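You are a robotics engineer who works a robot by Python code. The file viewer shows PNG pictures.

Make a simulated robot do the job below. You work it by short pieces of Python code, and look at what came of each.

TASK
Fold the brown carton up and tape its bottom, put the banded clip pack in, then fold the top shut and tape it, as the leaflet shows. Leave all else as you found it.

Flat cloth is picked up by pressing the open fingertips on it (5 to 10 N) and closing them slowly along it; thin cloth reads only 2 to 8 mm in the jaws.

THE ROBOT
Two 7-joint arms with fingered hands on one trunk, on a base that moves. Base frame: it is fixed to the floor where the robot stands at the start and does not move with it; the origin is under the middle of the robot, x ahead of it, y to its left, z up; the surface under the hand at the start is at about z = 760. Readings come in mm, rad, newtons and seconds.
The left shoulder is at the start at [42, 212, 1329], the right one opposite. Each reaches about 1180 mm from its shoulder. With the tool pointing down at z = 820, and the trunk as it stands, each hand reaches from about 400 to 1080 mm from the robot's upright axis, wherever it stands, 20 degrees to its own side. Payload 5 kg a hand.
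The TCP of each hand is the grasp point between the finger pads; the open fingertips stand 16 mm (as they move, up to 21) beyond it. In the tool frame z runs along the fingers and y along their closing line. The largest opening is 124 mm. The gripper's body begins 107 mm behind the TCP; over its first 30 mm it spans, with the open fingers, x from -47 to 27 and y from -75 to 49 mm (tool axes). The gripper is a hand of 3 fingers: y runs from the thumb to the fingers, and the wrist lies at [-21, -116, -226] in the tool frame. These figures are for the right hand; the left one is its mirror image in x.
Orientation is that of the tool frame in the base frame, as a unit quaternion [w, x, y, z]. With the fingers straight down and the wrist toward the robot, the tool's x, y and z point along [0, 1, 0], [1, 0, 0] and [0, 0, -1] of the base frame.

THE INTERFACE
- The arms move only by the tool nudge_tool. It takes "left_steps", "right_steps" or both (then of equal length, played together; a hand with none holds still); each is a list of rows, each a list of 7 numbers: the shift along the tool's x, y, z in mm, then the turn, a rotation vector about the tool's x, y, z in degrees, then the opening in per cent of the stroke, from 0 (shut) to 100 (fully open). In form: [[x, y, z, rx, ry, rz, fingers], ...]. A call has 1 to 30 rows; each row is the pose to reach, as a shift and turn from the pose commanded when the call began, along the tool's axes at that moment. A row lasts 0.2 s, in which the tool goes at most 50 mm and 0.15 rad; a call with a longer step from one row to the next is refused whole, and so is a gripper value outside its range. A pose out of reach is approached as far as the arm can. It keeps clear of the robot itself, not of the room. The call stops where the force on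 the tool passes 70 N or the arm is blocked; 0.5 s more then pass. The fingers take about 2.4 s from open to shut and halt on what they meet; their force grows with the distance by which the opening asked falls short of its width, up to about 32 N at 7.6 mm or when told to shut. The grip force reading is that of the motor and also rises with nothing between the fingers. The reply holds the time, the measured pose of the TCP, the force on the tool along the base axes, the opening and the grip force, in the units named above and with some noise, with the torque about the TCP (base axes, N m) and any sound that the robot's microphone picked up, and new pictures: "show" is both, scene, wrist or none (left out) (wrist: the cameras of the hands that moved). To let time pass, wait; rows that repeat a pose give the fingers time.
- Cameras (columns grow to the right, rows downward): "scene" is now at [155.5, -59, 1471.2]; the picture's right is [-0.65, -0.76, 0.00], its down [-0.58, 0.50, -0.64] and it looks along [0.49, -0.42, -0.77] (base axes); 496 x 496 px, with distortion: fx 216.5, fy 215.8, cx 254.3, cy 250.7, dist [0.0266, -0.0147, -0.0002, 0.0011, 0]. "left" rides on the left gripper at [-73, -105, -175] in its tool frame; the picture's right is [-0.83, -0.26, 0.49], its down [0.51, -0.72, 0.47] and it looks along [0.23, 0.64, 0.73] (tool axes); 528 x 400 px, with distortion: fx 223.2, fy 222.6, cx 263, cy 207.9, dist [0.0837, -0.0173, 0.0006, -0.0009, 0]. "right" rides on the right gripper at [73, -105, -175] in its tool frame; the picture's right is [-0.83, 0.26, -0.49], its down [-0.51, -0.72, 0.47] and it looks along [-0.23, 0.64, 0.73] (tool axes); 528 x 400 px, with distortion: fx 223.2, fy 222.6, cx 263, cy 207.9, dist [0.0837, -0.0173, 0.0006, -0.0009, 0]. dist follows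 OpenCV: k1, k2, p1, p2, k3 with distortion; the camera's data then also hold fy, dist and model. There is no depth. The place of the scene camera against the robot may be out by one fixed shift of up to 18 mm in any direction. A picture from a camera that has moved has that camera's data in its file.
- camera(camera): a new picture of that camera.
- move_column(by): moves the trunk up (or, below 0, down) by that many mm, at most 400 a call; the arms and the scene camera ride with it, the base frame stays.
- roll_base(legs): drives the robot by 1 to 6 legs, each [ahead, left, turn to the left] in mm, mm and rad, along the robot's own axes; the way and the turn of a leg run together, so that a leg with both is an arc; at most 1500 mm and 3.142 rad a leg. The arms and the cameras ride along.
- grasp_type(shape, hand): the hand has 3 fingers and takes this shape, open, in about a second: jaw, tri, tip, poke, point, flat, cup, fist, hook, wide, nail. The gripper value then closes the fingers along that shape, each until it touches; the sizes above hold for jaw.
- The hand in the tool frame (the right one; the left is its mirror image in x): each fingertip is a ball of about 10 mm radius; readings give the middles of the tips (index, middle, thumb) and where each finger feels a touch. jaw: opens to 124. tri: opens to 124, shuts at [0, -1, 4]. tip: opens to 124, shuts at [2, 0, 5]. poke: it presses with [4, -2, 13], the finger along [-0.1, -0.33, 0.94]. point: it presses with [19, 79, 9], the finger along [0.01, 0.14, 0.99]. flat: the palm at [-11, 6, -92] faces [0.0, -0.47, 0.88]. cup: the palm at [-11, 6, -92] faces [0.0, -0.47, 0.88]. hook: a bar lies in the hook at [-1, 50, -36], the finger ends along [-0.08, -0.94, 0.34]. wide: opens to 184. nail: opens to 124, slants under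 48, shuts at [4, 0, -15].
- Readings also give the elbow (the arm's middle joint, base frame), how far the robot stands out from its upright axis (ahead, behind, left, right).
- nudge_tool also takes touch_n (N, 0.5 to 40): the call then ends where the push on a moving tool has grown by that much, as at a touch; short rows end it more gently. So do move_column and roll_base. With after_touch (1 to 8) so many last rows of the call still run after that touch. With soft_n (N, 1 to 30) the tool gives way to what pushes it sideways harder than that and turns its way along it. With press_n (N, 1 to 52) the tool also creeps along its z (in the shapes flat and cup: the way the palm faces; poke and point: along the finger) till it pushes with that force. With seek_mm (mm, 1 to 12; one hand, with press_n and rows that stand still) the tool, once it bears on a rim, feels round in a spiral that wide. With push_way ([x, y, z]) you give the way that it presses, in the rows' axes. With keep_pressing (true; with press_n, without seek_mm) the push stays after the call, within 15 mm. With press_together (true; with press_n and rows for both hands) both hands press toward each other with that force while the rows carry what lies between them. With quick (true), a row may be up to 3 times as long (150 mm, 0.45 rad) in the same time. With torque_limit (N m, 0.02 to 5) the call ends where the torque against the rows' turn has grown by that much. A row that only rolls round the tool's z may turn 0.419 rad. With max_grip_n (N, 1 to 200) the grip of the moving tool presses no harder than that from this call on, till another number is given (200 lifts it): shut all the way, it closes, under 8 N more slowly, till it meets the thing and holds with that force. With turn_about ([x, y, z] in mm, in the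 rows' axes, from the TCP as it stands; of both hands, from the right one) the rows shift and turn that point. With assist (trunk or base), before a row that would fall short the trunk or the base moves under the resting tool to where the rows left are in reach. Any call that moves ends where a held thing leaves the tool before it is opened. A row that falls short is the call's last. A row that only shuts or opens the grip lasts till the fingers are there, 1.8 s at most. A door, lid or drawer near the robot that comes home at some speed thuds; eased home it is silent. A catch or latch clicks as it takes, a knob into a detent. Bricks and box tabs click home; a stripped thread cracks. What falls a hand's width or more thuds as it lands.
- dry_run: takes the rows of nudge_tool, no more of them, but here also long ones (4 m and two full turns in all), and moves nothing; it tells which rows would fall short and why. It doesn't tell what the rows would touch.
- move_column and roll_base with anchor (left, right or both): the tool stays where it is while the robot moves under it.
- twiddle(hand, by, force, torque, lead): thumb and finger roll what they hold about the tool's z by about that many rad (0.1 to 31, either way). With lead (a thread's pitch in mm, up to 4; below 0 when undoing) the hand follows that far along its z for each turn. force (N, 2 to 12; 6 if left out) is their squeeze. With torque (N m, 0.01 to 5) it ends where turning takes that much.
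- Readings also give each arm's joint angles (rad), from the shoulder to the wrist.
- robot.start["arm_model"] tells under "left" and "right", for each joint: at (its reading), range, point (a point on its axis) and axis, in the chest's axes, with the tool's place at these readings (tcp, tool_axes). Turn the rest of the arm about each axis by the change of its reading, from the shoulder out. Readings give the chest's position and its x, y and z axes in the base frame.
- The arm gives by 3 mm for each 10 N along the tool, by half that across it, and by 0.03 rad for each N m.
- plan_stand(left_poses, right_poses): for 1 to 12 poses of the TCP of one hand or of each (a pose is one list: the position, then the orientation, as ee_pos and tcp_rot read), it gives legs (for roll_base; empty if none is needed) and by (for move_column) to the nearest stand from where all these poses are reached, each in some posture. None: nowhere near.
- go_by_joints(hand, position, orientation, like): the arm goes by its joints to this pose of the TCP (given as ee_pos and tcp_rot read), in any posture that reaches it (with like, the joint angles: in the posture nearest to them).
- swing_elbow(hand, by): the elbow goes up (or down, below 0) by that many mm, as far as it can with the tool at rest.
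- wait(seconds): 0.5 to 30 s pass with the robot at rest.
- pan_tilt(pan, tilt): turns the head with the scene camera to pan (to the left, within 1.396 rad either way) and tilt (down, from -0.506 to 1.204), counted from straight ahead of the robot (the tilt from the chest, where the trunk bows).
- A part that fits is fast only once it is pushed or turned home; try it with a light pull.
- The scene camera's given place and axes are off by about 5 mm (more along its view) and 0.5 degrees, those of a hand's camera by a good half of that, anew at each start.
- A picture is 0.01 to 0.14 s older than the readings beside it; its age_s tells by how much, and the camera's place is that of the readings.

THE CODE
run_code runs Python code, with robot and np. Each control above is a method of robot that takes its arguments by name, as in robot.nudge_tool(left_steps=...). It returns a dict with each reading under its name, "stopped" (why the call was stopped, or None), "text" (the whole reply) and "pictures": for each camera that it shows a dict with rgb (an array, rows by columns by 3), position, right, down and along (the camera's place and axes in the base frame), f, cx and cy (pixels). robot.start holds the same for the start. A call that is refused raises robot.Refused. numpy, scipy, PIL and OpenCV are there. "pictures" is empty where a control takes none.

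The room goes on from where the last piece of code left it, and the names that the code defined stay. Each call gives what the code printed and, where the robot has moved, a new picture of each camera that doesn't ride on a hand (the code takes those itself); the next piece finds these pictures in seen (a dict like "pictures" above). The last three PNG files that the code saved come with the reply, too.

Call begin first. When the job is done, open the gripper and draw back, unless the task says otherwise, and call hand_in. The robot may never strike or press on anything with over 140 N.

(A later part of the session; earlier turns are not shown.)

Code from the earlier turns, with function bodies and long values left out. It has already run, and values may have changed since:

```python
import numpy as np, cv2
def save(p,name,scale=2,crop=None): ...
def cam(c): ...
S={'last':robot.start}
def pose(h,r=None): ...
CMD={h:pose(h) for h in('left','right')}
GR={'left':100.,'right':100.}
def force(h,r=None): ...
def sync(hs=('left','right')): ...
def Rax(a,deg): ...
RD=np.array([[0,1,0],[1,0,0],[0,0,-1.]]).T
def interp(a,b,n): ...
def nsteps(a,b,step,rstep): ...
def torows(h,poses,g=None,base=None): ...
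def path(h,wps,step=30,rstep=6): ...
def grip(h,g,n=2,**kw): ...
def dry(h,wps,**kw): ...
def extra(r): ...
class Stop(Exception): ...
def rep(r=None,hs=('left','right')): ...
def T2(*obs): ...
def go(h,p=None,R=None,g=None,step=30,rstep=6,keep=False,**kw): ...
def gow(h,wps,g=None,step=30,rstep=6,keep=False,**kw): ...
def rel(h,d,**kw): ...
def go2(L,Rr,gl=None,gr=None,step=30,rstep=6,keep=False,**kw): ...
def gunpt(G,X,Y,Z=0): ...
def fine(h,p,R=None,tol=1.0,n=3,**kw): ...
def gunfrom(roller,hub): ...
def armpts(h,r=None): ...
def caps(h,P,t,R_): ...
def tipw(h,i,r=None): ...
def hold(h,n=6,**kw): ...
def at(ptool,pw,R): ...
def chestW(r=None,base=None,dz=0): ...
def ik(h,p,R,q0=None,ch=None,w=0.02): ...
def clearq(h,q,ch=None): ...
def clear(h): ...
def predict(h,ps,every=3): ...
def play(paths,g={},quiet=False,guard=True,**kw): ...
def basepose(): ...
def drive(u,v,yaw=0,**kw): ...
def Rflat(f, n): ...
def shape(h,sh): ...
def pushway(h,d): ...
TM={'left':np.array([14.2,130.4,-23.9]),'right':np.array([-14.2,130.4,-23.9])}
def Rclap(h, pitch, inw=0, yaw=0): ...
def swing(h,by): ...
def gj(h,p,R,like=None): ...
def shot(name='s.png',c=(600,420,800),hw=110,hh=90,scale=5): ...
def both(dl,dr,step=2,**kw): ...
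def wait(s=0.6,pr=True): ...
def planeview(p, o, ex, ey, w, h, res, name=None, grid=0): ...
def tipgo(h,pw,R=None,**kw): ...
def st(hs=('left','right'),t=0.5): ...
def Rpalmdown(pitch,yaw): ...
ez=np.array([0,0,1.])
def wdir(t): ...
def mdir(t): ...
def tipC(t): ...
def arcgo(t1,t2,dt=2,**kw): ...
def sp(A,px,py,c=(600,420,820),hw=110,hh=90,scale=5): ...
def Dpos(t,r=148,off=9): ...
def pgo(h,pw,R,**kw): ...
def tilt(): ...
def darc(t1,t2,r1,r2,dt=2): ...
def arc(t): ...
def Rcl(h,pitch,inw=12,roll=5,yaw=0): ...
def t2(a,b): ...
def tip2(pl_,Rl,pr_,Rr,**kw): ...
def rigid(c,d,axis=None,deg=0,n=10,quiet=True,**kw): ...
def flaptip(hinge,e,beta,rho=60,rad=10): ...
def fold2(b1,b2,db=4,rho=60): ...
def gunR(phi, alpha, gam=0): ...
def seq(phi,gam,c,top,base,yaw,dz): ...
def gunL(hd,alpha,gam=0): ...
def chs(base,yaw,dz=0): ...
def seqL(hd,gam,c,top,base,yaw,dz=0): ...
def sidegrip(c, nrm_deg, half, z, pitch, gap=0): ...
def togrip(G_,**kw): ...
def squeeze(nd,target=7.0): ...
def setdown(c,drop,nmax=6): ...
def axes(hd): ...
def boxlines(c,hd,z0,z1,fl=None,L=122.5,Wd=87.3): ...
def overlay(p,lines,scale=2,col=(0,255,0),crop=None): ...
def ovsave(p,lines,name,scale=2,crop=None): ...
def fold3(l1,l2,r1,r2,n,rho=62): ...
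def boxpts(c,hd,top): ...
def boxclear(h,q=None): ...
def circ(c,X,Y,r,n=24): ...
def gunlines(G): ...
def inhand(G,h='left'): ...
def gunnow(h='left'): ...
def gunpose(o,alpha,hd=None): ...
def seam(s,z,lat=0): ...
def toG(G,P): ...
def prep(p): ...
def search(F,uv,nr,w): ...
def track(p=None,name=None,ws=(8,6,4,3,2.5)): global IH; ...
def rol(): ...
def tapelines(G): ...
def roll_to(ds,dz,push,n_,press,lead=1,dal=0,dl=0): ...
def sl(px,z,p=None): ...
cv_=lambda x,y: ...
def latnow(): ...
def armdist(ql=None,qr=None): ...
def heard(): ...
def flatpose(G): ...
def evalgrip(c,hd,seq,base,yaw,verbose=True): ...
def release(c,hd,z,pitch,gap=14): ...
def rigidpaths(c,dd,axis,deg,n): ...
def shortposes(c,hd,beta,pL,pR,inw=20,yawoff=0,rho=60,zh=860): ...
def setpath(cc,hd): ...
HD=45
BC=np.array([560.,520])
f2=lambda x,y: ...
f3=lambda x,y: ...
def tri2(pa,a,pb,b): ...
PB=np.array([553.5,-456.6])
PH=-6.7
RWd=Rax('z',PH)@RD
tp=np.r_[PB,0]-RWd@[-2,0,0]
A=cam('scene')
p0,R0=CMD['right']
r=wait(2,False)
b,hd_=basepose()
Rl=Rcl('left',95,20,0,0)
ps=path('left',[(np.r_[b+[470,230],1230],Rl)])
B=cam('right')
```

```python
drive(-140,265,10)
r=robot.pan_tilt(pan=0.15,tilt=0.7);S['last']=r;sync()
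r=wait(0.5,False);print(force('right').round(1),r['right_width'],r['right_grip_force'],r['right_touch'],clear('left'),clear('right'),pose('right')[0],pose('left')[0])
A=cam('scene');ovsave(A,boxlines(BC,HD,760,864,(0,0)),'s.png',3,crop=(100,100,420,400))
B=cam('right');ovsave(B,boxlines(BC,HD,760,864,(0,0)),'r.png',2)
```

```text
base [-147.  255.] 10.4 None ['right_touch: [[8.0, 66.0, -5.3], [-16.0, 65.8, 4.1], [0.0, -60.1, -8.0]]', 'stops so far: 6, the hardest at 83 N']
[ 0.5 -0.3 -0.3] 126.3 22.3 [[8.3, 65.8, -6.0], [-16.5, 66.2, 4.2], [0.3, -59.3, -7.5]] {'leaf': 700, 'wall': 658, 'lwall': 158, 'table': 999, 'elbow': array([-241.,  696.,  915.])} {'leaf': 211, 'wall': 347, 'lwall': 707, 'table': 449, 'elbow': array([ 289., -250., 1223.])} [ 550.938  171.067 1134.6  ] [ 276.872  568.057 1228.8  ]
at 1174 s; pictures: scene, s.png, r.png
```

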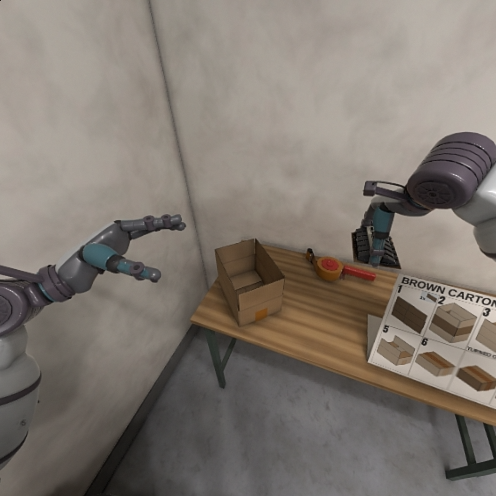

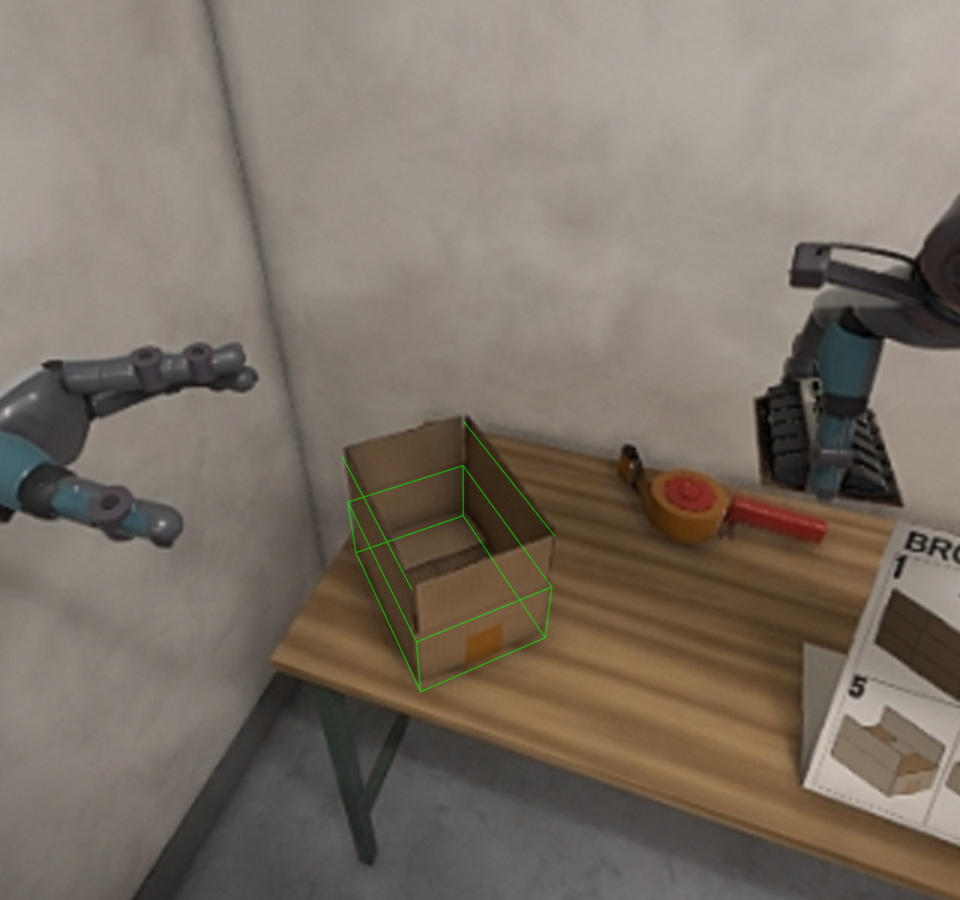

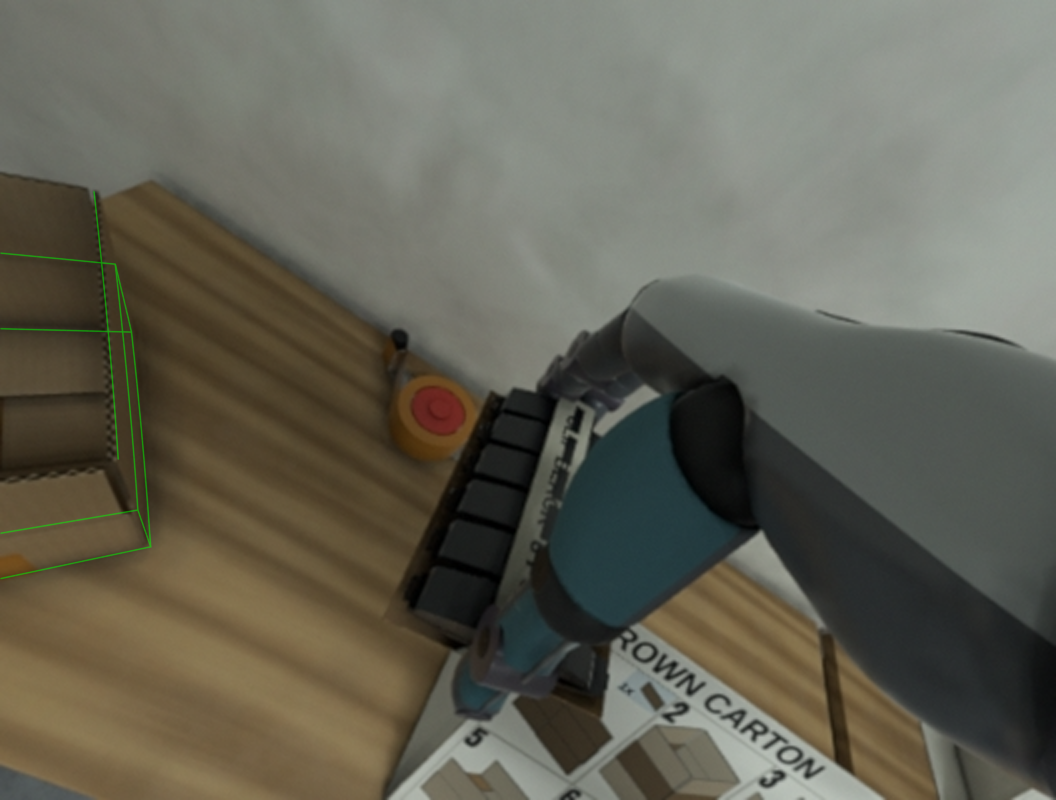

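```python
d,l=axes(HD);RI=Rax('z',HD)@RD
bpt=lambda s,lat,z: np.r_[BC,z]+s*d+lat*l
ps=path('right',[(bpt(0,-60,1060),RI),(bpt(3,0,1010),RI)],20,4)
q=predict('right',ps);print(q,armdist(None,q[2]),armdist(None,ik('right',bpt(3,0,790),RI,q[2])[0]))
play({'right':ps})
B=cam('right');ovsave(B,boxlines(BC,HD,760,864,(0,0)),'r.png',2)
_=planeview(B,bpt(-160,130,946),d,-l,320,260,0.4,'w.png',grid=10)
```

```text
({'leaf': 182, 'lwall': 419, 'wall': 289, 'table': 325}, np.float64(0.004699538872663101), array([ 1.452,  0.352, -1.213,  1.66 ,  0.823, -1.255,  0.61 ])) 215 293
R p [ 563.1  522.9 1009.3] y [0.71 0.7  0.01] z [ 0.    0.01 -1.  ] F [-0.5  0.5 -1.4] T [-0.01 -0.    0.01] w 123.2 g 21.9 q [ 1.45  0.35 -1.21  1.66  0.82 -1.25  0.61]
  >> right_touch: [[7.9, 66.0, -6.1], [-14.7, 65.6, 3.4], [0.7, -60.9, -7.6]]
at 1181 s; pictures: scene, r.png, w.png
```

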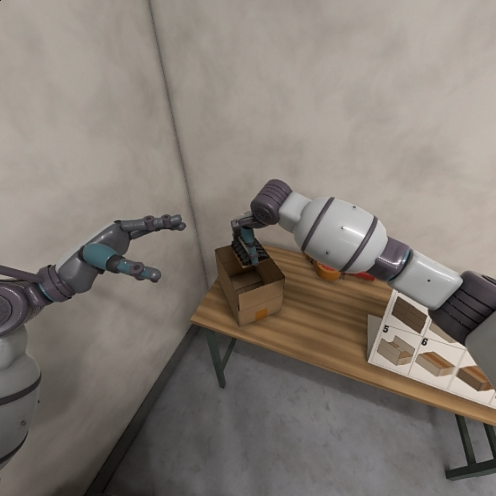

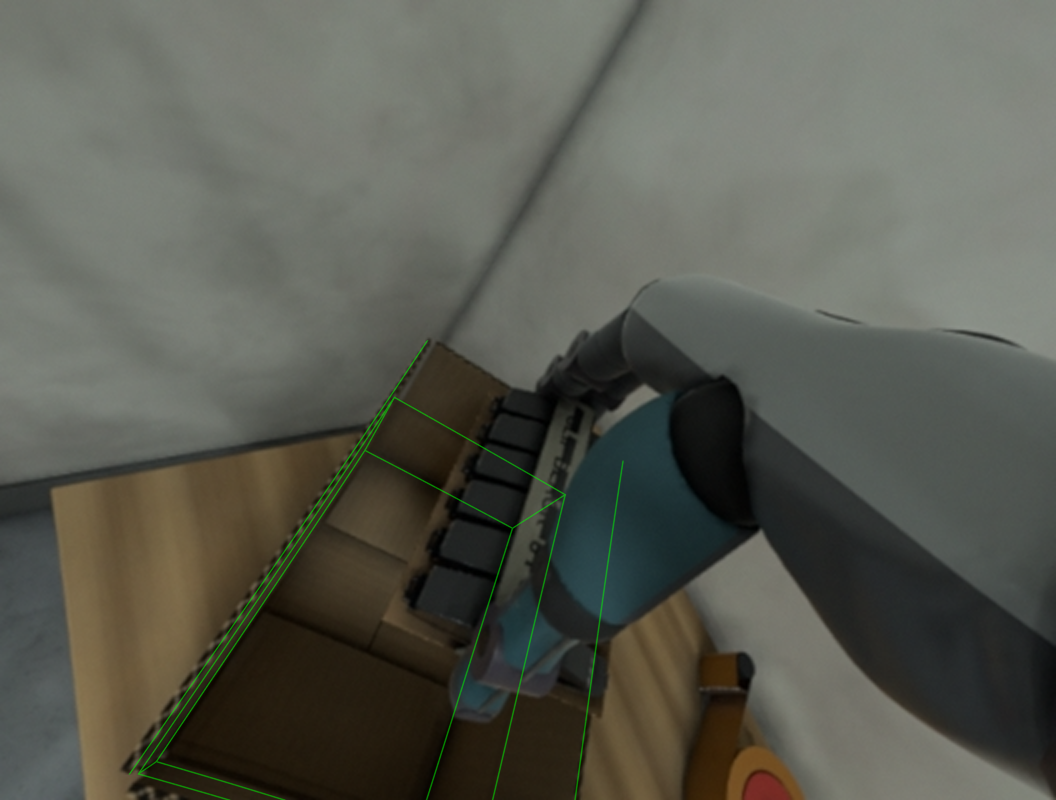

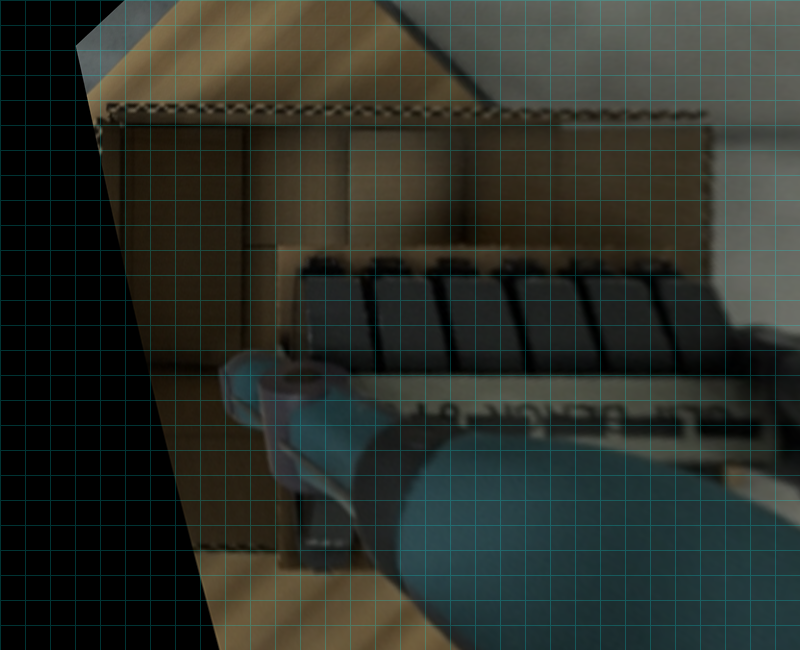

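```python
BC=bpt(2,-1.3,0)[:2];HD=44.3;d,l=axes(HD);RI=Rax('z',HD)@RD
go('right',bpt(3,-3,900),RI,step=15,quiet=True)
go('right',bpt(4,-4,830),RI,step=12,touch_n=3,quiet=True);print(pose('right')[0],force('right'),S['last']['stopped'],clear('right'))
go('right',bpt(4,-4,782),RI,step=4,touch_n=2.5);wait(0.5)
B=cam('right');save(B,'r.png',2)
A=shot('s.png',c=(560,520,900),hw=70,hh=70,scale=6)
```

```text
[568.09  517.849 830.9  ] [-0.098 -0.018 -0.6  ] None {'leaf': 151, 'wall': 318, 'lwall': 423, 'table': 144, 'elbow': array([ 341.,   10., 1073.])}
R p [566.7 520.4 792. ] y [ 0.71  0.7  -0.  ] z [-0.01  0.   -1.  ] F [ 0.5 -0.  -0.7] T [-0.    0.02 -0.02] w 123.3 g 22.1 q [ 1.24  0.31 -1.31  1.44  0.64 -0.96  0.59]
  >> right_touch: [[7.7, 66.1, -5.5], [-15.1, 66.4, 4.3], [1.5, -59.7, -6.6]] | stopped in row 12 (right hand): the force on the tool changed by as much as was asked; the commanded pose now lies on the row's line, as far along as the tool got
L p [ 276.9  568.1 1228.9] y [0.94 0.32 0.09] z [ 0.32 -0.95  0.01] F [0.  0.3 0.5] T [-0.01 -0.01  0.01] w 117.4 g 0.0 q [ 0.09  0.48  0.49  2.44  1.66 -0.91  0.89]
R p [566.8 520.6 792.2] y [0.71 0.7  0.  ] z [-0.    0.01 -1.  ] F [ 1.2  0.1 -1.3] T [ 0.04  0.02 -0.02] w 123.3 g 22.1 q [ 1.24  0.31 -1.31  1.44  0.64 -0.96  0.59]
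  >> right_touch: [[8.2, 65.8, -6.1], [-14.4, 66.6, 4.3], [1.1, -59.8, -7.6]]
at 1193 s; pictures: scene, r.png, s.png
```

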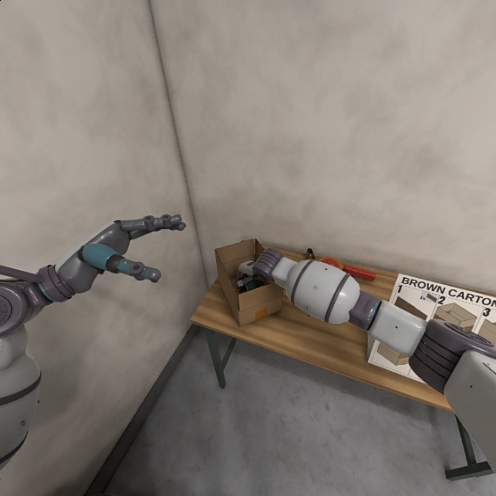

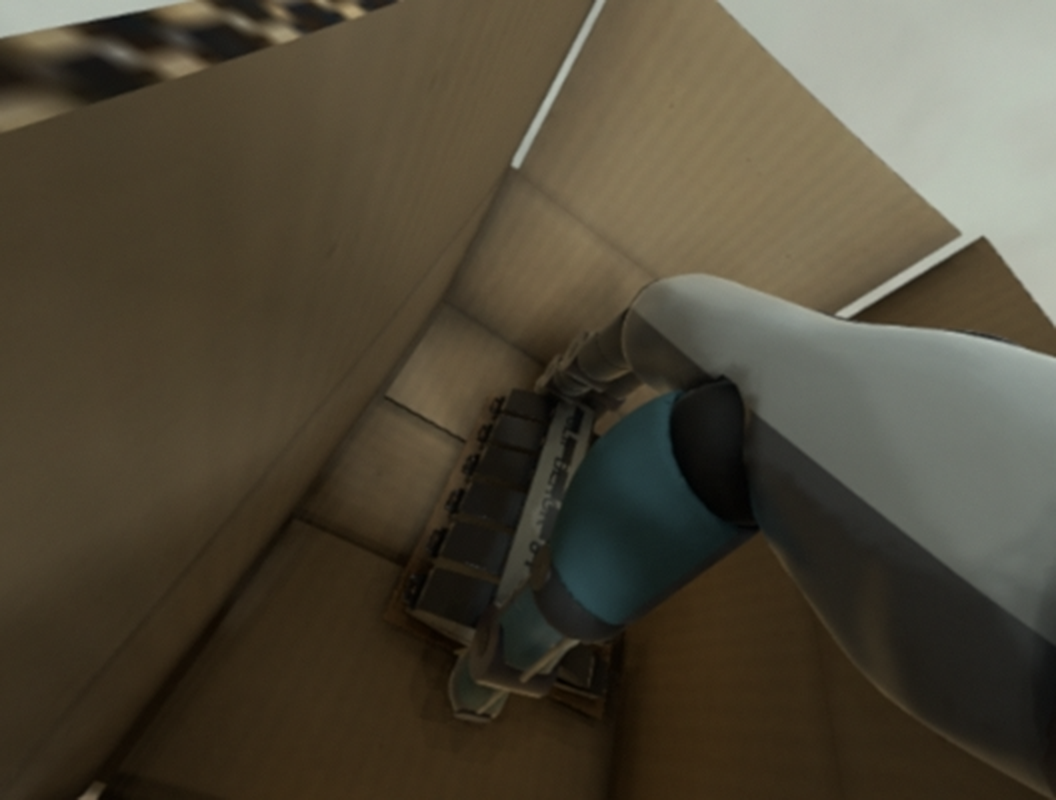

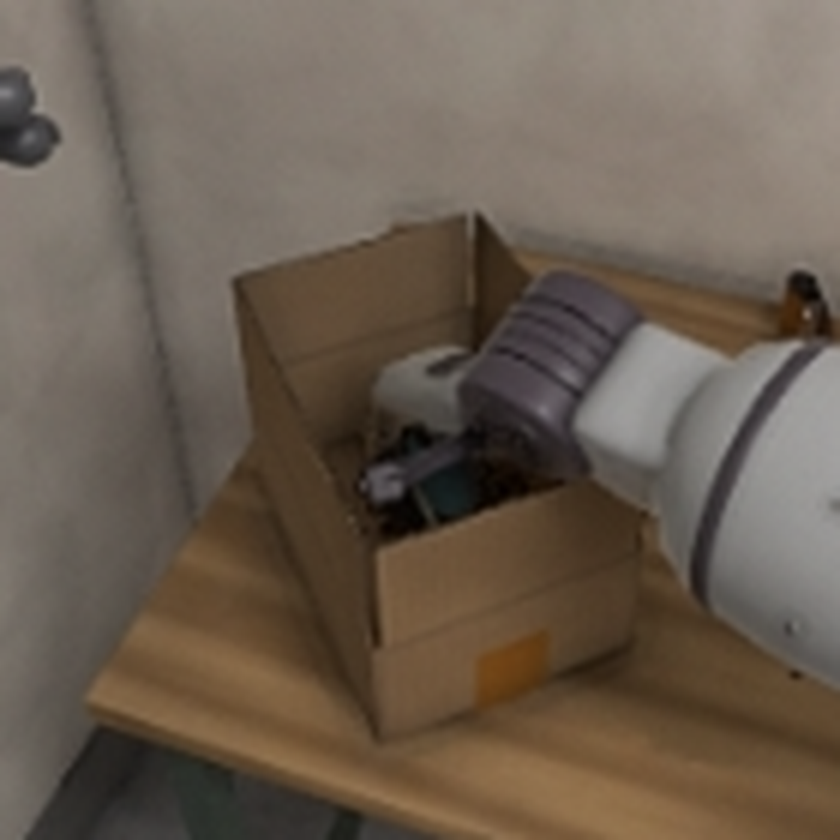

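```python
sync(['right']);p0,R0=CMD['right']
go('right',p0+[0,0,-2.5],step=1.2,quiet=True);r=wait(0.5,False);print(force('right').round(1))
try: play({'right':[CMD['right']]*8},{'right':list(np.linspace(66,81,6))+[81,81]},max_grip_n=200)
except Stop as e: print(e)
wait(0.6,False);print(S['last']['right_width'],S['last'].get('right_touch'),force('right').round(1))
GR['right']=81.
go('right',p0+[0,0,40],step=8,touch_n=3)
B=cam('right');save(B,'r.png',2)
go('right',bpt(3,-3,1010),step=20)
B=cam('right');ovsave(B,boxlines(BC,HD,760,864,(0,0)),'r2.png',2)
```

```text
[ 0.6 -0.2  0.8]
R p [567.3 519.5 790.6] y [ 0.71  0.7  -0.  ] z [-0.  0. -1.] F [-0.8  0.9 -0.5] T [-0.04  0.04 -0.04] w 149.8 g 0.1 q [ 1.24  0.31 -1.31  1.44  0.64 -0.96  0.59]
149.8 None [ 0.4  0.1 -0.2]
R p [566.6 522.1 833.4] y [ 0.71  0.7  -0.  ] z [-0.  0. -1.] F [-0.   0.1  0.1] T [ 0.01  0.01 -0.03] w 149.8 g 0.1 q [ 1.27  0.32 -1.29  1.5   0.66 -1.02  0.59]
R p [ 566.8  518.5 1010.2] y [ 0.71  0.7  -0.  ] z [-0.  0. -1.] F [0.1 1.  0.4] T [-0.01  0.02 -0.01] w 149.8 g 0.1 q [ 1.44  0.35 -1.2   1.65  0.82 -1.26  0.61]
at 1205 s; pictures: scene, r.png, r2.png
```

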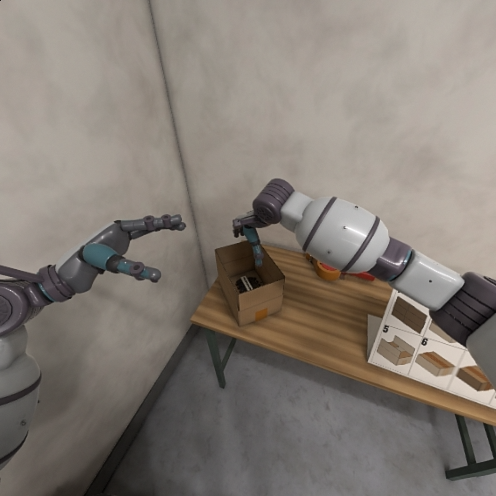

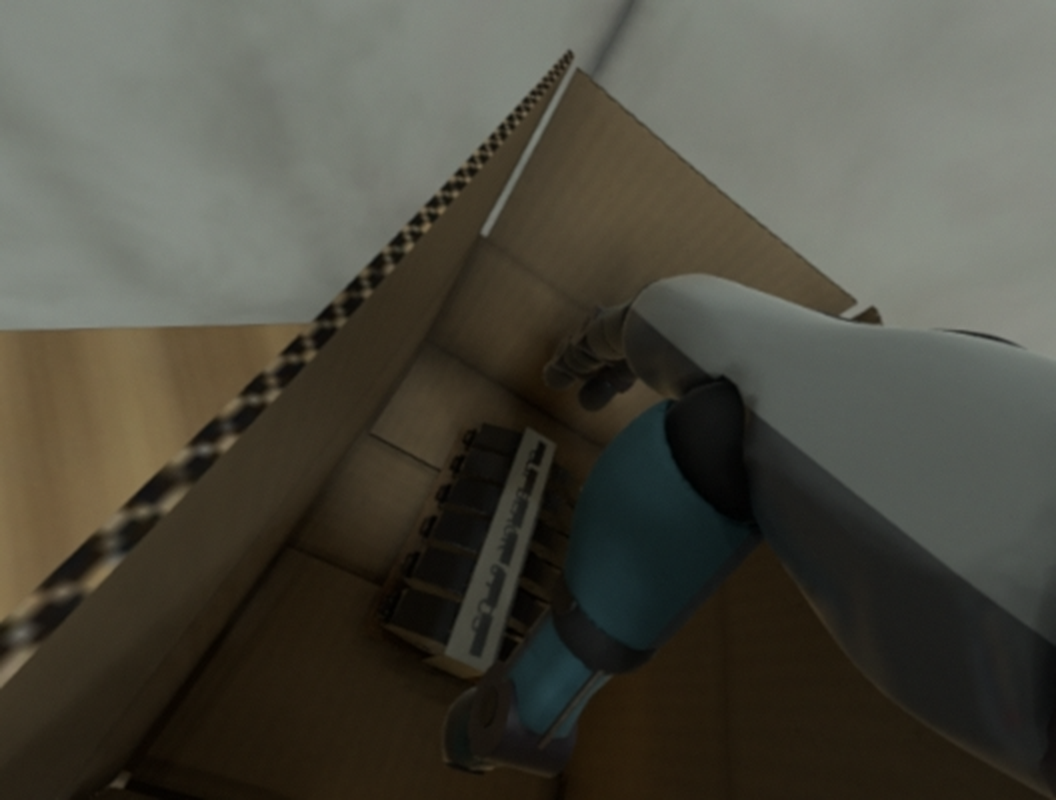

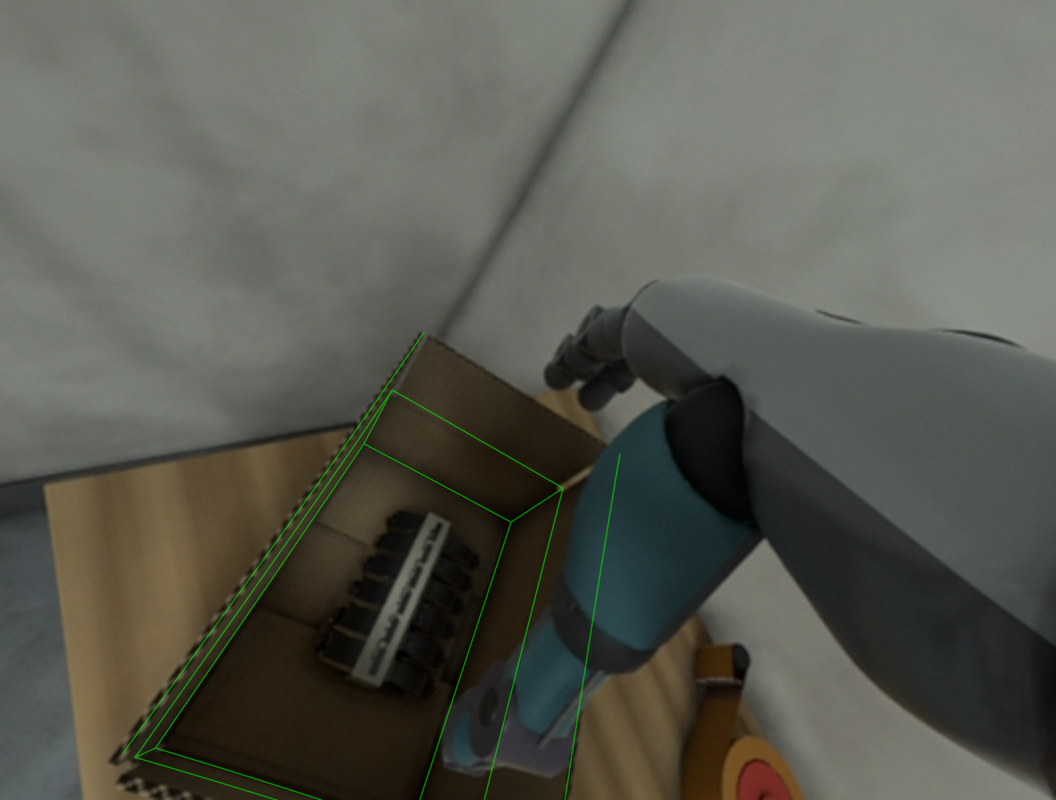

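```python
fv=np.array([0,.882,.471]);nv=np.array([0,-.471,.882])
def hp(x,a,n): return np.array([x,0,0])+a*fv+n*nv
def seg(a,b,r0,r1,n=6): return [(a+(b-a)*t,r0+(r1-r0)*t) for t in np.linspace(0,1,n)]
FL=seg(hp(-14,104,-82.5),hp(-20,0,-100),10,14)+seg(hp(16,90,-82.6),hp(8,-8,-100),10,14)+seg(hp(52,32,-80),hp(28,-75,-92),10,19)+seg(hp(-18,0,-103),hp(-18,-115,-110),20,24)+seg(hp(10,-8,-103),hp(8,-115,-110),20,24)+seg(hp(-12,-125,-118),hp(-21,-209,-145),36,46)+seg(hp(73,-175,-105),hp(20,-160,-115),20,12,3)
FLP=np.array([p for p,r in FL]);FLR=np.array([r for p,r in FL])
def handpts(h,p,R): return p+(FLP*[1 if h=='right' else -1,1,1])@R.T
def rectdist(P,o,e1,e2,h1,l2):
    a=np.clip((P-o)@e1,-h1,h1);b=np.clip((P-o)@e2,0,l2);return np.linalg.norm(P-(o+a[:,None]*e1+b[:,None]*e2),axis=1)
ZS=861.
def sflap(h,beta,R_,lat,rho=62):
    d,l=axes(HD);s=1 if h=='left' else -1;hinge=np.r_[BC,ZS]+s*121*d+lat*l
    return at(TM[h],flaptip(hinge,-s*d,beta,rho,np.interp(beta,[0,90],[10.5,13])),R_),R_
def sclear(h,R_,lat):
    d,l=axes(HD);s=1 if h=='left' else -1;w1=w2=w3=999
    for b in(0,35,70,100,134):
        P=handpts(h,*sflap(h,b,R_,lat))
        for t in(1,-1): w1=min(w1,(rectdist(P,np.r_[BC,800]+t*86*l,d,ez,121,148)-FLR-1.5).min())
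        e=-s*np.sin(np.radians(b))*d+np.cos(np.radians(b))*ez
        m=np.ones(len(P),bool);m[[0,1,6,7]]=False
        w2=min(w2,(rectdist(P,np.r_[BC,ZS]+s*121*d,l,e,83,84)-FLR-1.5)[m].min())
        w3=min(w3,(s*(P-np.r_[BC,0])@d-FLR).min())
    return w1,w2,w3
res={}
ch=chestW()
for h in('left','right'):
    cand=[]
    for pp in(-20,-10,0,10,20,30,40):
      for inw in(-10,0,10,20,30):
        for yo in(0,15,30,45,60,75,90):
            R_=Rcl(h,pp,inw,0,HD-90+yo)
            best=max(((min(w[0],w[1]*3+6,w[2]+10),lat,w) for lat in(-50,-35,-20,-5,10,25,40) for w in[sclear(h,R_,lat)]),key=lambda t:t[0])
            if best[0]>10: cand.append((pp,inw,yo,best[1],best[2],R_))
    out=[]
    for pp,inw,yo,lat,w,R_ in cand:
        q=np.array([1.1,0.5,-0.6,1.5,1.1,-1.5,1.5] if h=='left' else [1.3,0.7,-1.1,2.0,1.7,-1.3,2.3]);rr=[]
        for b in(0,134):
            q,e,ea=ik(h,*sflap(h,b,R_,lat),q,ch);cl=clearq(h,q,ch);rr.append((e+3*ea,cl['lwall'],abs(q[5]),abs(q[6]),q[3],cl['leaf']))
        rr=np.array(rr);sc=rr[:,0].max()+0.3*max(0,110-rr[:,1].min())+30*max(0,rr[:,2].max()-1.5)+30*max(0,rr[:,3].max()-2.5)+50*max(0,rr[:,4].max()-2.25)-0.3*min(w[0],25)
        out.append((sc,pp,inw,yo,lat,np.round(w),rr.max(0).round(2),rr[:,1].min(),q.round(2)))
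    out.sort(key=lambda t:t[0]);res[h]=out;print(h,len(cand))
    for o in out[:7]: print('  ',o)
```

```text
left 110
   (np.float64(-7.316286662279295), 0, 20, 75, -35, array([28.,  7., 48.]), array([  0.02, 198.  ,   1.51,   2.22,   1.38, 553.  ]), np.float64(168.0), array([ 0.96,  0.41, -0.38,  1.38,  1.21, -1.4 ,  2.22]))
   (np.float64(-7.29417165684248), 0, 20, 90, -50, array([24.,  4.,  5.]), array([  0.03, 224.  ,   1.42,   2.49,   1.49, 532.  ]), np.float64(202.0), array([ 0.89,  0.35, -0.33,  1.49,  0.98, -1.31,  2.49]))
   (np.float64(-7.132786464359241), -10, 20, 90, -35, array([24.,  6., 48.]), array([  0.03, 203.  ,   1.47,   2.5 ,   1.36, 562.  ]), np.float64(165.0), array([ 0.95,  0.38, -0.33,  1.36,  1.14, -1.37,  2.5 ]))
   (np.float64(-6.369879569863438), 10, 20, 75, -35, array([21.,  2.,  2.]), array([  0.02, 197.  ,   1.42,   2.18,   1.53, 538.  ]), np.float64(181.0), array([ 0.87,  0.42, -0.36,  1.53,  1.1 , -1.31,  2.18]))
   (np.float64(-5.629705748275399), 10, 20, 60, -35, array([22.,  6., 48.]), array([  0.01, 187.  ,   1.53,   1.9 ,   1.38, 552.  ]), np.float64(161.0), array([ 0.95,  0.43, -0.4 ,  1.38,  1.28, -1.42,  1.9 ]))
   (np.float64(-5.2812727760464995), 10, 10, 60, -20, array([30.,  6., 19.]), array([  0.01, 183.  ,   1.57,   2.03,   1.46, 534.  ]), np.float64(174.0), array([ 0.98,  0.45, -0.48,  1.46,  1.14, -1.46,  2.03]))
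   (np.float64(-4.713163475398041), 0, 10, 75, -20, array([39.,  8., 35.]), array([  0.02, 199.  ,   1.59,   2.31,   1.39, 540.  ]), np.float64(190.0), array([ 1.01,  0.4 , -0.46,  1.39,  1.09, -1.49,  2.31]))
right 131
   (np.float64(-7.489854587906567), 20, 0, 90, 25, array([47., 16., 10.]), array([  0.01, 523.  ,   1.25,   2.2 ,   2.  , 195.  ]), np.float64(478.0), array([ 1.29,  0.47, -1.28,  1.76,  1.26, -1.15,  2.05]))
   (np.float64(-7.488714814872403), 20, 10, 90, 25, array([40., 15., 10.]), array([  0.01, 544.  ,   1.19,   2.  ,   1.94, 175.  ]), np.float64(499.0), array([ 1.24,  0.5 , -1.19,  1.68,  1.47, -1.12,  1.84]))
   (np.float64(-7.486923149167272), 20, 20, 75, 40, array([34., 11., 16.]), array([  0.01, 552.  ,   1.03,   2.18,   1.99, 178.  ]), np.float64(508.0), array([ 1.15,  0.54, -1.14,  1.74,  1.45, -0.96,  2.  ]))
   (np.float64(-7.485868849477214), 30, 10, 90, 25, array([41.,  9., 26.]), array([  0.01, 563.  ,   1.04,   1.94,   2.04, 186.  ]), np.float64(518.0), array([ 1.16,  0.57, -1.18,  1.78,  1.39, -0.97,  1.77]))
   (np.float64(-7.483965962253447), 30, 0, 90, -5, array([37.,  9., 26.]), array([  0.02, 564.  ,   1.1 ,   2.11,   2.08, 202.  ]), np.float64(520.0), array([ 1.2 ,  0.58, -1.23,  1.84,  1.17, -1.  ,  1.97]))
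   (np.float64(-7.483325698003432), 20, 10, 75, 25, array([50., 13., 14.]), array([  0.02, 539.  ,   1.13,   2.36,   2.03, 194.  ]), np.float64(495.0), array([ 1.21,  0.51, -1.2 ,  1.78,  1.24, -1.03,  2.21]))
   (np.float64(-7.481950179908908), 30, 20, 75, 25, array([31.,  5., 30.]), array([  0.02, 576.  ,   0.9 ,   2.09,   2.07, 186.  ]), np.float64(531.0), array([ 1.08,  0.6 , -1.13,  1.82,  1.37, -0.83,  1.91]))
at 1205 s; pictures: none, as the robot has not moved
```

```python
def sflap(h,beta,R_,lat,rho=62,gap=0):
    d,l=axes(HD);s=1 if h=='left' else -1;hinge=np.r_[BC,ZS]+s*121*d+lat*l;b=np.radians(beta)
    e=-s*np.sin(b)*d+np.cos(b)*ez;nn=s*np.cos(b)*d+np.sin(b)*ez
    T=handpts(h,np.zeros(3),R_)[[0,6]];w=np.exp(-(T@nn-(T@nn).min())/4);w/=w.sum()
    p=hinge+rho*e-w@T
    p=p+nn*(np.interp(beta,[0,90],[11,13])+gap-((p+T-hinge)@nn).min())
    return p,R_
def sclear(h,R_,lat):
    d,l=axes(HD);s=1 if h=='left' else -1;w1=w2=w3=999
    for b in(0,35,70,100,134):
        P=handpts(h,*sflap(h,b,R_,lat))
        for t in(1,-1): w1=min(w1,(rectdist(P,np.r_[BC,800]+t*86*l,d,ez,121,148)-FLR-1.5).min())
        e=-s*np.sin(np.radians(b))*d+np.cos(np.radians(b))*ez
        m=np.ones(len(P),bool);m[[0,6]]=False
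        w2=min(w2,(rectdist(P,np.r_[BC,ZS]+s*121*d,l,e,83,84)-FLR-1.5)[m].min())
        w3=min(w3,(s*(P-np.r_[BC,0])@d-FLR).min())
    return w1,w2,w3
for h in('left','right'):
    out=[]
    for pp in(-20,-10,0,10,20,30,40):
      for inw in(-10,0,10,20):
        for yo in(15,30,45,60,75,90):
            R_=Rcl(h,pp,inw,0,HD-90+yo);w=sclear(h,R_,0)
            if w[0]<14 or w[1]<-0.5 or w[2]<5: continue
            q=np.array([1.1,0.5,-0.6,1.5,1.1,-1.5,1.5] if h=='left' else [1.3,0.7,-1.1,2.0,1.7,-1.3,2.3]);rr=[]
            for b in(0,134):
                q,e,ea=ik(h,*sflap(h,b,R_,0),q,ch);cl=clearq(h,q,ch);rr.append((e+3*ea,cl['lwall'],abs(q[5]),abs(q[6]),q[3],cl['leaf']))
            rr=np.array(rr);sc=rr[:,0].max()+0.3*max(0,110-rr[:,1].min())+30*max(0,rr[:,2].max()-1.6)+30*max(0,rr[:,3].max()-2.55)+50*max(0,rr[:,4].max()-2.25)-0.2*min(w[0],25)+yo*0.03
            out.append((round(sc,1),pp,inw,yo,np.round(w),rr.max(0).round(2)[2:5],rr[:,1].min(),q.round(2)))
    out.sort(key=lambda t:t[0]);res[h]=out;print(h,len(out))
    for o in out[:8]: print('  ',o)
```

```text
left 23
   (np.float64(1.0), -10, 10, 90, array([18.,  1., 26.]), array([1.6 , 2.61, 1.44]), np.float64(170.0), array([ 0.95,  0.4 , -0.4 ,  1.44,  1.07, -1.49,  2.61]))
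   (np.float64(1.3), -10, 10, 75, array([18.,  3., 26.]), array([1.69, 2.35, 1.34]), np.float64(163.0), array([ 1.02,  0.41, -0.45,  1.34,  1.2 , -1.59,  2.35]))
   (np.float64(1.9), -10, 0, 75, array([39.,  2., 27.]), array([1.75, 2.4 , 1.29]), np.float64(204.0), array([ 1.09,  0.37, -0.53,  1.29,  1.09, -1.67,  2.4 ]))
   (np.float64(2.8), 0, 0, 45, array([28.,  0., 40.]), array([1.81, 1.9 , 1.34]), np.float64(187.0), array([ 1.1 ,  0.43, -0.6 ,  1.34,  1.16, -1.72,  1.9 ]))
   (np.float64(3.4), -10, 0, 90, array([42.,  1., 26.]), array([1.69, 2.65, 1.35]), np.float64(202.0), array([ 1.05,  0.36, -0.49,  1.35,  0.99, -1.61,  2.65]))
   (np.float64(3.7), -10, -10, 75, array([40.,  1., 28.]), array([1.81, 2.43, 1.22]), np.float64(230.0), array([ 1.16,  0.32, -0.62,  1.22,  0.99, -1.76,  2.43]))
   (np.float64(3.7), -10, 10, 60, array([20.,  4., 29.]), array([1.8 , 2.1 , 1.22]), np.float64(166.0), array([ 1.09,  0.4 , -0.49,  1.22,  1.26, -1.71,  2.1 ]))
   (np.float64(3.7), 10, 0, 15, array([23.,  1., 46.]), array([1.86, 1.33, 1.3 ]), np.float64(170.0), array([ 1.13,  0.46, -0.64,  1.3 ,  1.25, -1.76,  1.33]))
right 60
   (np.float64(-3.2), 30, 20, 60, array([27.,  2., 33.]), array([0.91, 2.47, 2.17]), np.float64(538.0), array([ 0.99,  0.6 , -1.06,  1.9 ,  1.  , -0.81,  2.31]))
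   (np.float64(-2.7), 20, 0, 75, array([49.,  8., 11.]), array([1.25, 2.5 , 2.09]), np.float64(487.0), array([ 1.26,  0.48, -1.24,  1.8 ,  1.08, -1.14,  2.35]))
   (np.float64(-2.7), 20, 10, 75, array([27.,  7., 14.]), array([1.1 , 2.32, 2.06]), np.float64(513.0), array([ 1.21,  0.54, -1.18,  1.76,  1.28, -1.04,  2.16]))
   (np.float64(-2.7), 30, 0, 75, array([54.,  5., 27.]), array([1.17, 2.48, 2.17]), np.float64(501.0), array([ 1.15,  0.53, -1.21,  1.9 ,  0.87, -1.05,  2.36]))
   (np.float64(-2.7), 30, 10, 75, array([32.,  4., 30.]), array([0.99, 2.29, 2.14]), np.float64(526.0), array([ 1.12,  0.59, -1.16,  1.86,  1.11, -0.91,  2.14]))
   (np.float64(-2.7), 40, 0, 75, array([59.,  1., 34.]), array([1.07, 2.44, 2.23]), np.float64(513.0), array([ 1.02,  0.56, -1.16,  1.97,  0.65, -0.95,  2.35]))
   (np.float64(-2.3), 20, -10, 90, array([53.,  7., 10.]), array([1.33, 2.32, 2.08]), np.float64(462.0), array([ 1.32,  0.45, -1.33,  1.79,  1.08, -1.23,  2.19]))
   (np.float64(-2.3), 20, 0, 90, array([42.,  7., 10.]), array([1.22, 2.15, 2.03]), np.float64(496.0), array([ 1.29,  0.5 , -1.25,  1.74,  1.29, -1.15,  2.  ]))
at 1205 s; pictures: none, as the robot has not moved
```

```python
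RS={'left':Rcl('left',-10,5,0,HD-15),'right':Rcl('right',25,5,0,HD-15)}
print([np.round(sclear(h,RS[h],0)) for h in RS])
def handdist(pl,pr):
    return round((np.linalg.norm(handpts('left',*pl)[:,None]-handpts('right',*pr)[None],axis=2)-FLR[:,None]-FLR[None]).min())
for b in(0,90,134):
    pl=sflap('left',b,RS['left'],0);pr=sflap('right',b,RS['right'],0)
    print(b,handdist(pl,pr),armdist(ik('left',*pl,[1.1,0.4,-0.5,1.3,1.1,-1.6,2.4])[0],ik('right',*pr,[1.2,0.5,-1.2,1.8,1.1,-1.1,2.3])[0]))
go('right',bpt(-120,-120,1120),quiet=True)
shape('right','flat');shape('left','flat');sync()
hov={h:(sflap(h,0,RS[h],0,gap=14)[0]+[0,0,100],RS[h]) for h in RS}
for h in hov:
    ps=path(h,[hov[h]],25,5);print(h,len(ps),predict(h,ps),min(handpts(h,*p_)[:,2].min() for p_ in ps).round())
```

```text
[array([29.,  2., 27.]), array([41.,  6., 20.])]
0 244 245
90 78 144
134 69 134
left 22 ({'leaf': 583, 'lwall': 127, 'wall': 145, 'table': 351}, np.float64(0.01709366873285832), array([ 1.424,  0.306, -0.355,  1.   ,  1.079, -1.882,  2.294])) 1023.0
right 22 ({'leaf': 198, 'lwall': 571, 'wall': 337, 'table': 289}, np.float64(0.006541311952421899), array([ 1.094,  0.552, -0.81 ,  2.212,  1.136, -1.47 ,  2.402])) 998.0
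at 1211 s; pictures: scene
```

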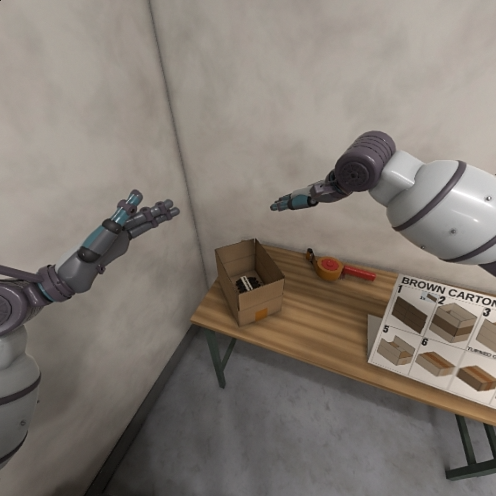

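```python
hov={h:(sflap(h,0,RS[h],0,gap=14)[0]+[0,0,70],RS[h]) for h in RS}
play({'right':path('right',[(hov['right'][0]+[0,0,30],RS['right']),hov['right']],25,5)},quiet=True)
ps=path('left',[hov['left']],25,5)
for k in range(0,len(ps),6):
    play({'left':ps[k:k+6]},quiet=True);c_=clear('left');print(c_,armdist(),np.round(S['last']['left_joint angles'],2))
    if c_['lwall']<70: break
A=cam('scene');save(A,'s.png',2)
print([tipw('left',i).round() for i in range(3)],[tipw('right',i).round() for i in range(3)])
print(handpts('left',*pose('left'))[[6,0,12]].round())
```

```text
{'leaf': 643, 'wall': 552, 'lwall': 122, 'table': 999, 'elbow': array([-137.,  778.,  958.])} 244 [ 0.38  0.66  0.19  2.32  1.22 -1.06  1.63]
{'leaf': 596, 'wall': 427, 'lwall': 107, 'table': 386, 'elbow': array([  10.,  793., 1005.])} 238 [ 0.79  0.65 -0.14  2.02  1.13 -1.4   2.05]
{'leaf': 574, 'wall': 267, 'lwall': 152, 'table': 342, 'elbow': array([ 155.,  748., 1070.])} 270 [ 1.15  0.49 -0.35  1.52  1.15 -1.69  2.26]
{'leaf': 578, 'wall': 142, 'lwall': 178, 'table': 359, 'elbow': array([ 247.,  692., 1150.])} 254 [ 1.41  0.34 -0.44  0.99  1.14 -1.82  2.28]
[array([ 698.,  631., 1001.]), array([666., 619., 991.]), array([ 730.,  664., 1049.])] [array([456., 417., 990.]), array([436., 407., 965.]), array([ 466.,  415., 1057.])]
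[[ 695.  637. 1000.]
 [ 667.  620.  991.]
 [ 734.  661. 1050.]]
at 1224 s; pictures: scene, s.png
```

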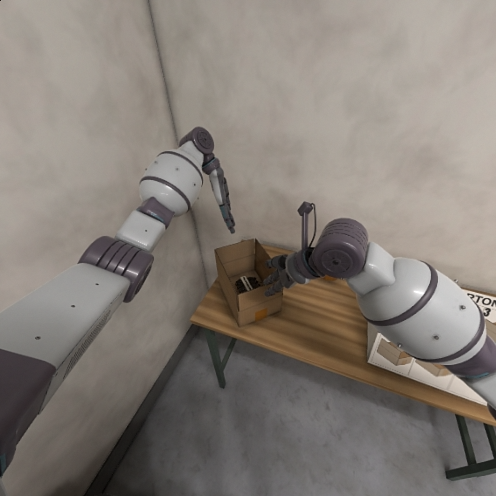

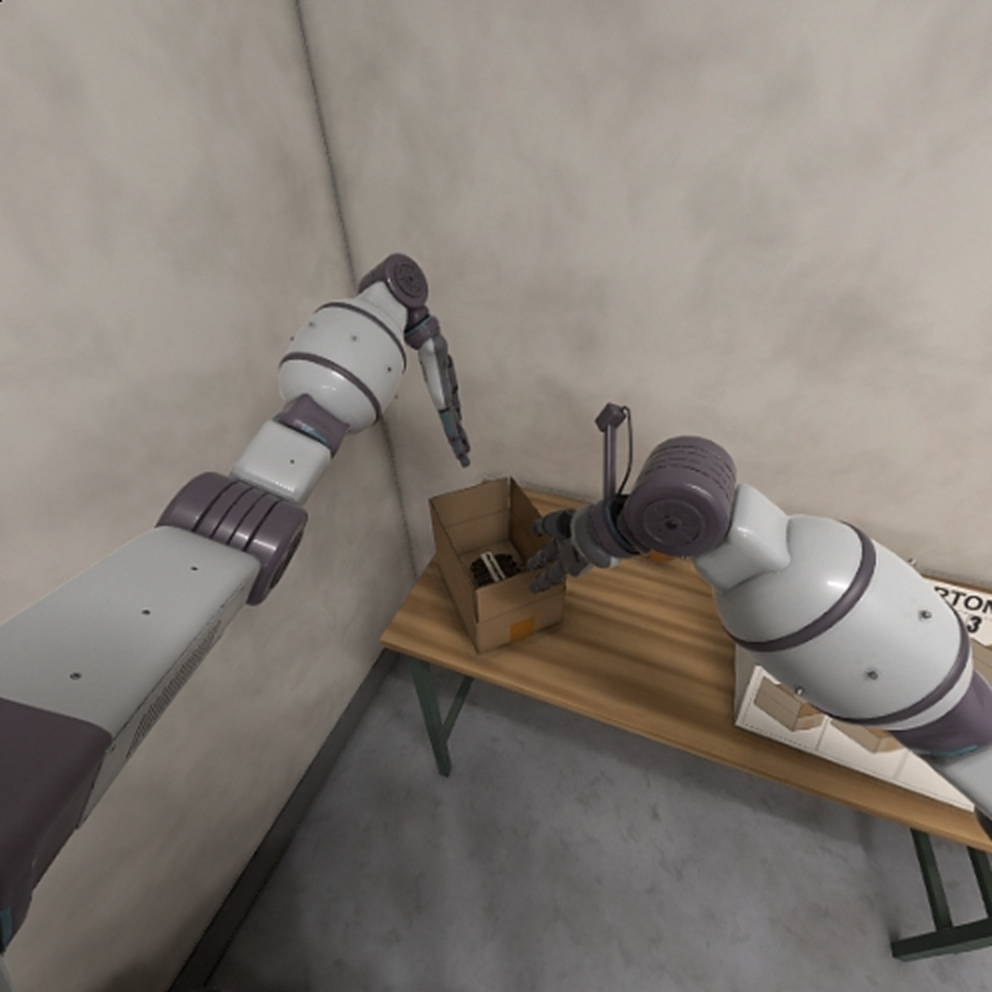

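```python
go2(sflap('left',0,RS['left'],0,gap=14),sflap('right',0,RS['right'],0,gap=14),step=12,quiet=True)
go2(sflap('left',0,RS['left'],0,gap=1),sflap('right',0,RS['right'],0,gap=1),step=4,quiet=True);st()
def sfold(b1,b2,db=3.5,rho=62):
    bs=np.linspace(b1,b2,int(abs(b2-b1)/db)+1)
    return play({h:[sflap(h,b,RS[h],0,rho) for b in bs] for h in RS},quiet=True)
sfold(0,25);st()
sfold(25,55);st()
A=shot('s.png',c=(560,520,900),hw=70,hh=70,scale=6)
```

```text
left tip [658.3 612.2 923.5] F [-0.5  0.8 -0.4] None
  right tip [447.2 418.3 899.3] F [-0.2 -0.2  0.4] None
  left tip [639.6 595.4 924.5] F [ 3.3  2.6 -0.2] [None, [21.1, 141.3, -20.8], None]
  right tip [470.4 436.3 902.8] F [-2.8 -2.4  0.7] [[23.2, 129.0, -28.2], None, None]
  left tip [619.5 574.2 909. ] F [2.2 2.2 2.1] [None, [21.5, 142.2, -22.5], None]
  right tip [504.7 464.8 908.1] F [-1.5 -2.4  1.7] [None, [-7.0, 141.9, -22.2], None]
at 1233 s; pictures: scene, s.png
```

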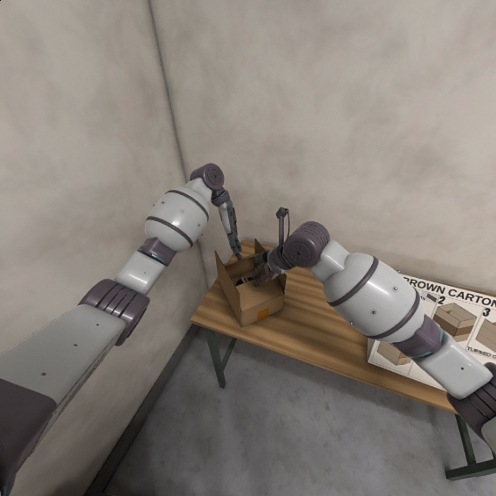

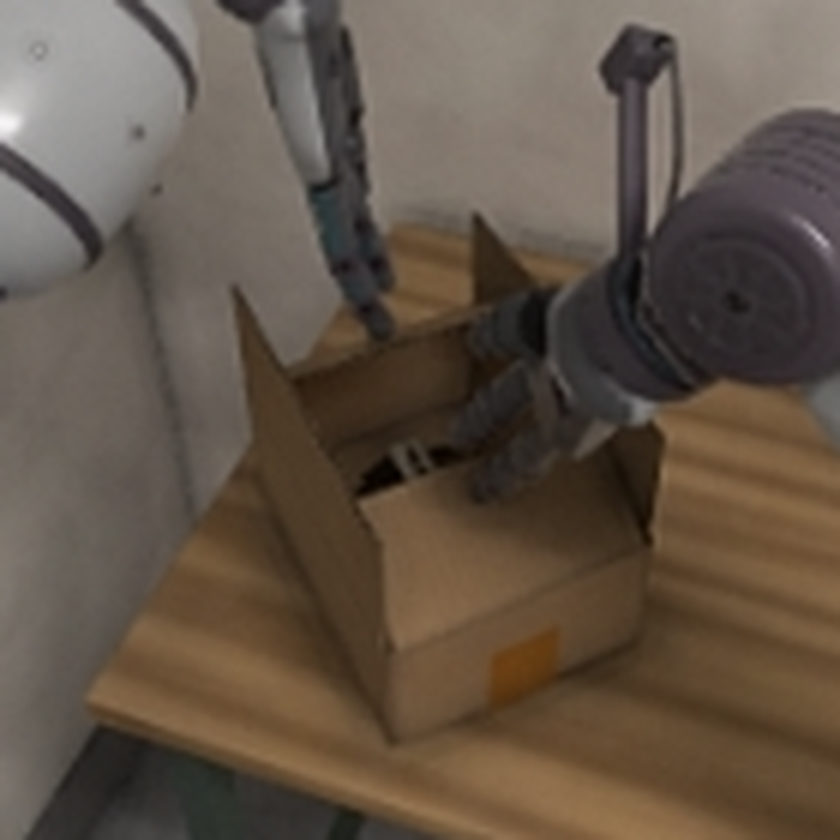

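```python
sfold(55,90);st()
A=cam('scene');ovsave(A,boxlines(BC,HD,760,864,(0,0)),'s0.png',6,crop=(180,205,320,345))
sfold(90,115);st()
sfold(115,131,db=2.5);st();print(armdist(),clear('left'),clear('right'))
A=shot('s.png',c=(560,520,900),hw=70,hh=70,scale=6)
B=cam('right');ovsave(B,boxlines(BC,HD,760,864,(0,0)),'r.png',2)
```

```text
left tip [601.6 556.8 877.9] F [-0.2  0.4  2.8] [None, [10.1, 140.6, -21.8], None]
  right tip [521.6 478.2 877.5] F [ 0.8 -0.2  2.6] [None, [-19.5, 140.9, -21.1], None]
  left tip [582.7 546.2 844.1] F [ 0.2 -0.7  3.2] [[-21.9, 127.3, -25.6], None, None]
  right tip [522.1 478.  851.9] F [-0.   0.7  2.1] [None, [-19.8, 143.3, -23.1], None]
  left tip [583.6 547.6 825.8] F [-1.4 -2.1  2.5] [[-21.2, 125.0, -24.1], None, None]
  right tip [514.2 478.7 833.5] F [1.7 1.8 1.9] [None, [-20.1, 139.8, -21.5], None]
128 {'leaf': 484, 'wall': 227, 'lwall': 213, 'table': 194, 'elbow': array([ 154.,  687., 1016.])} {'leaf': 165, 'wall': 400, 'lwall': 505, 'table': 190, 'elbow': array([265., -60., 999.])}
at 1242 s; pictures: scene, s0.png, s.png, r.png
```

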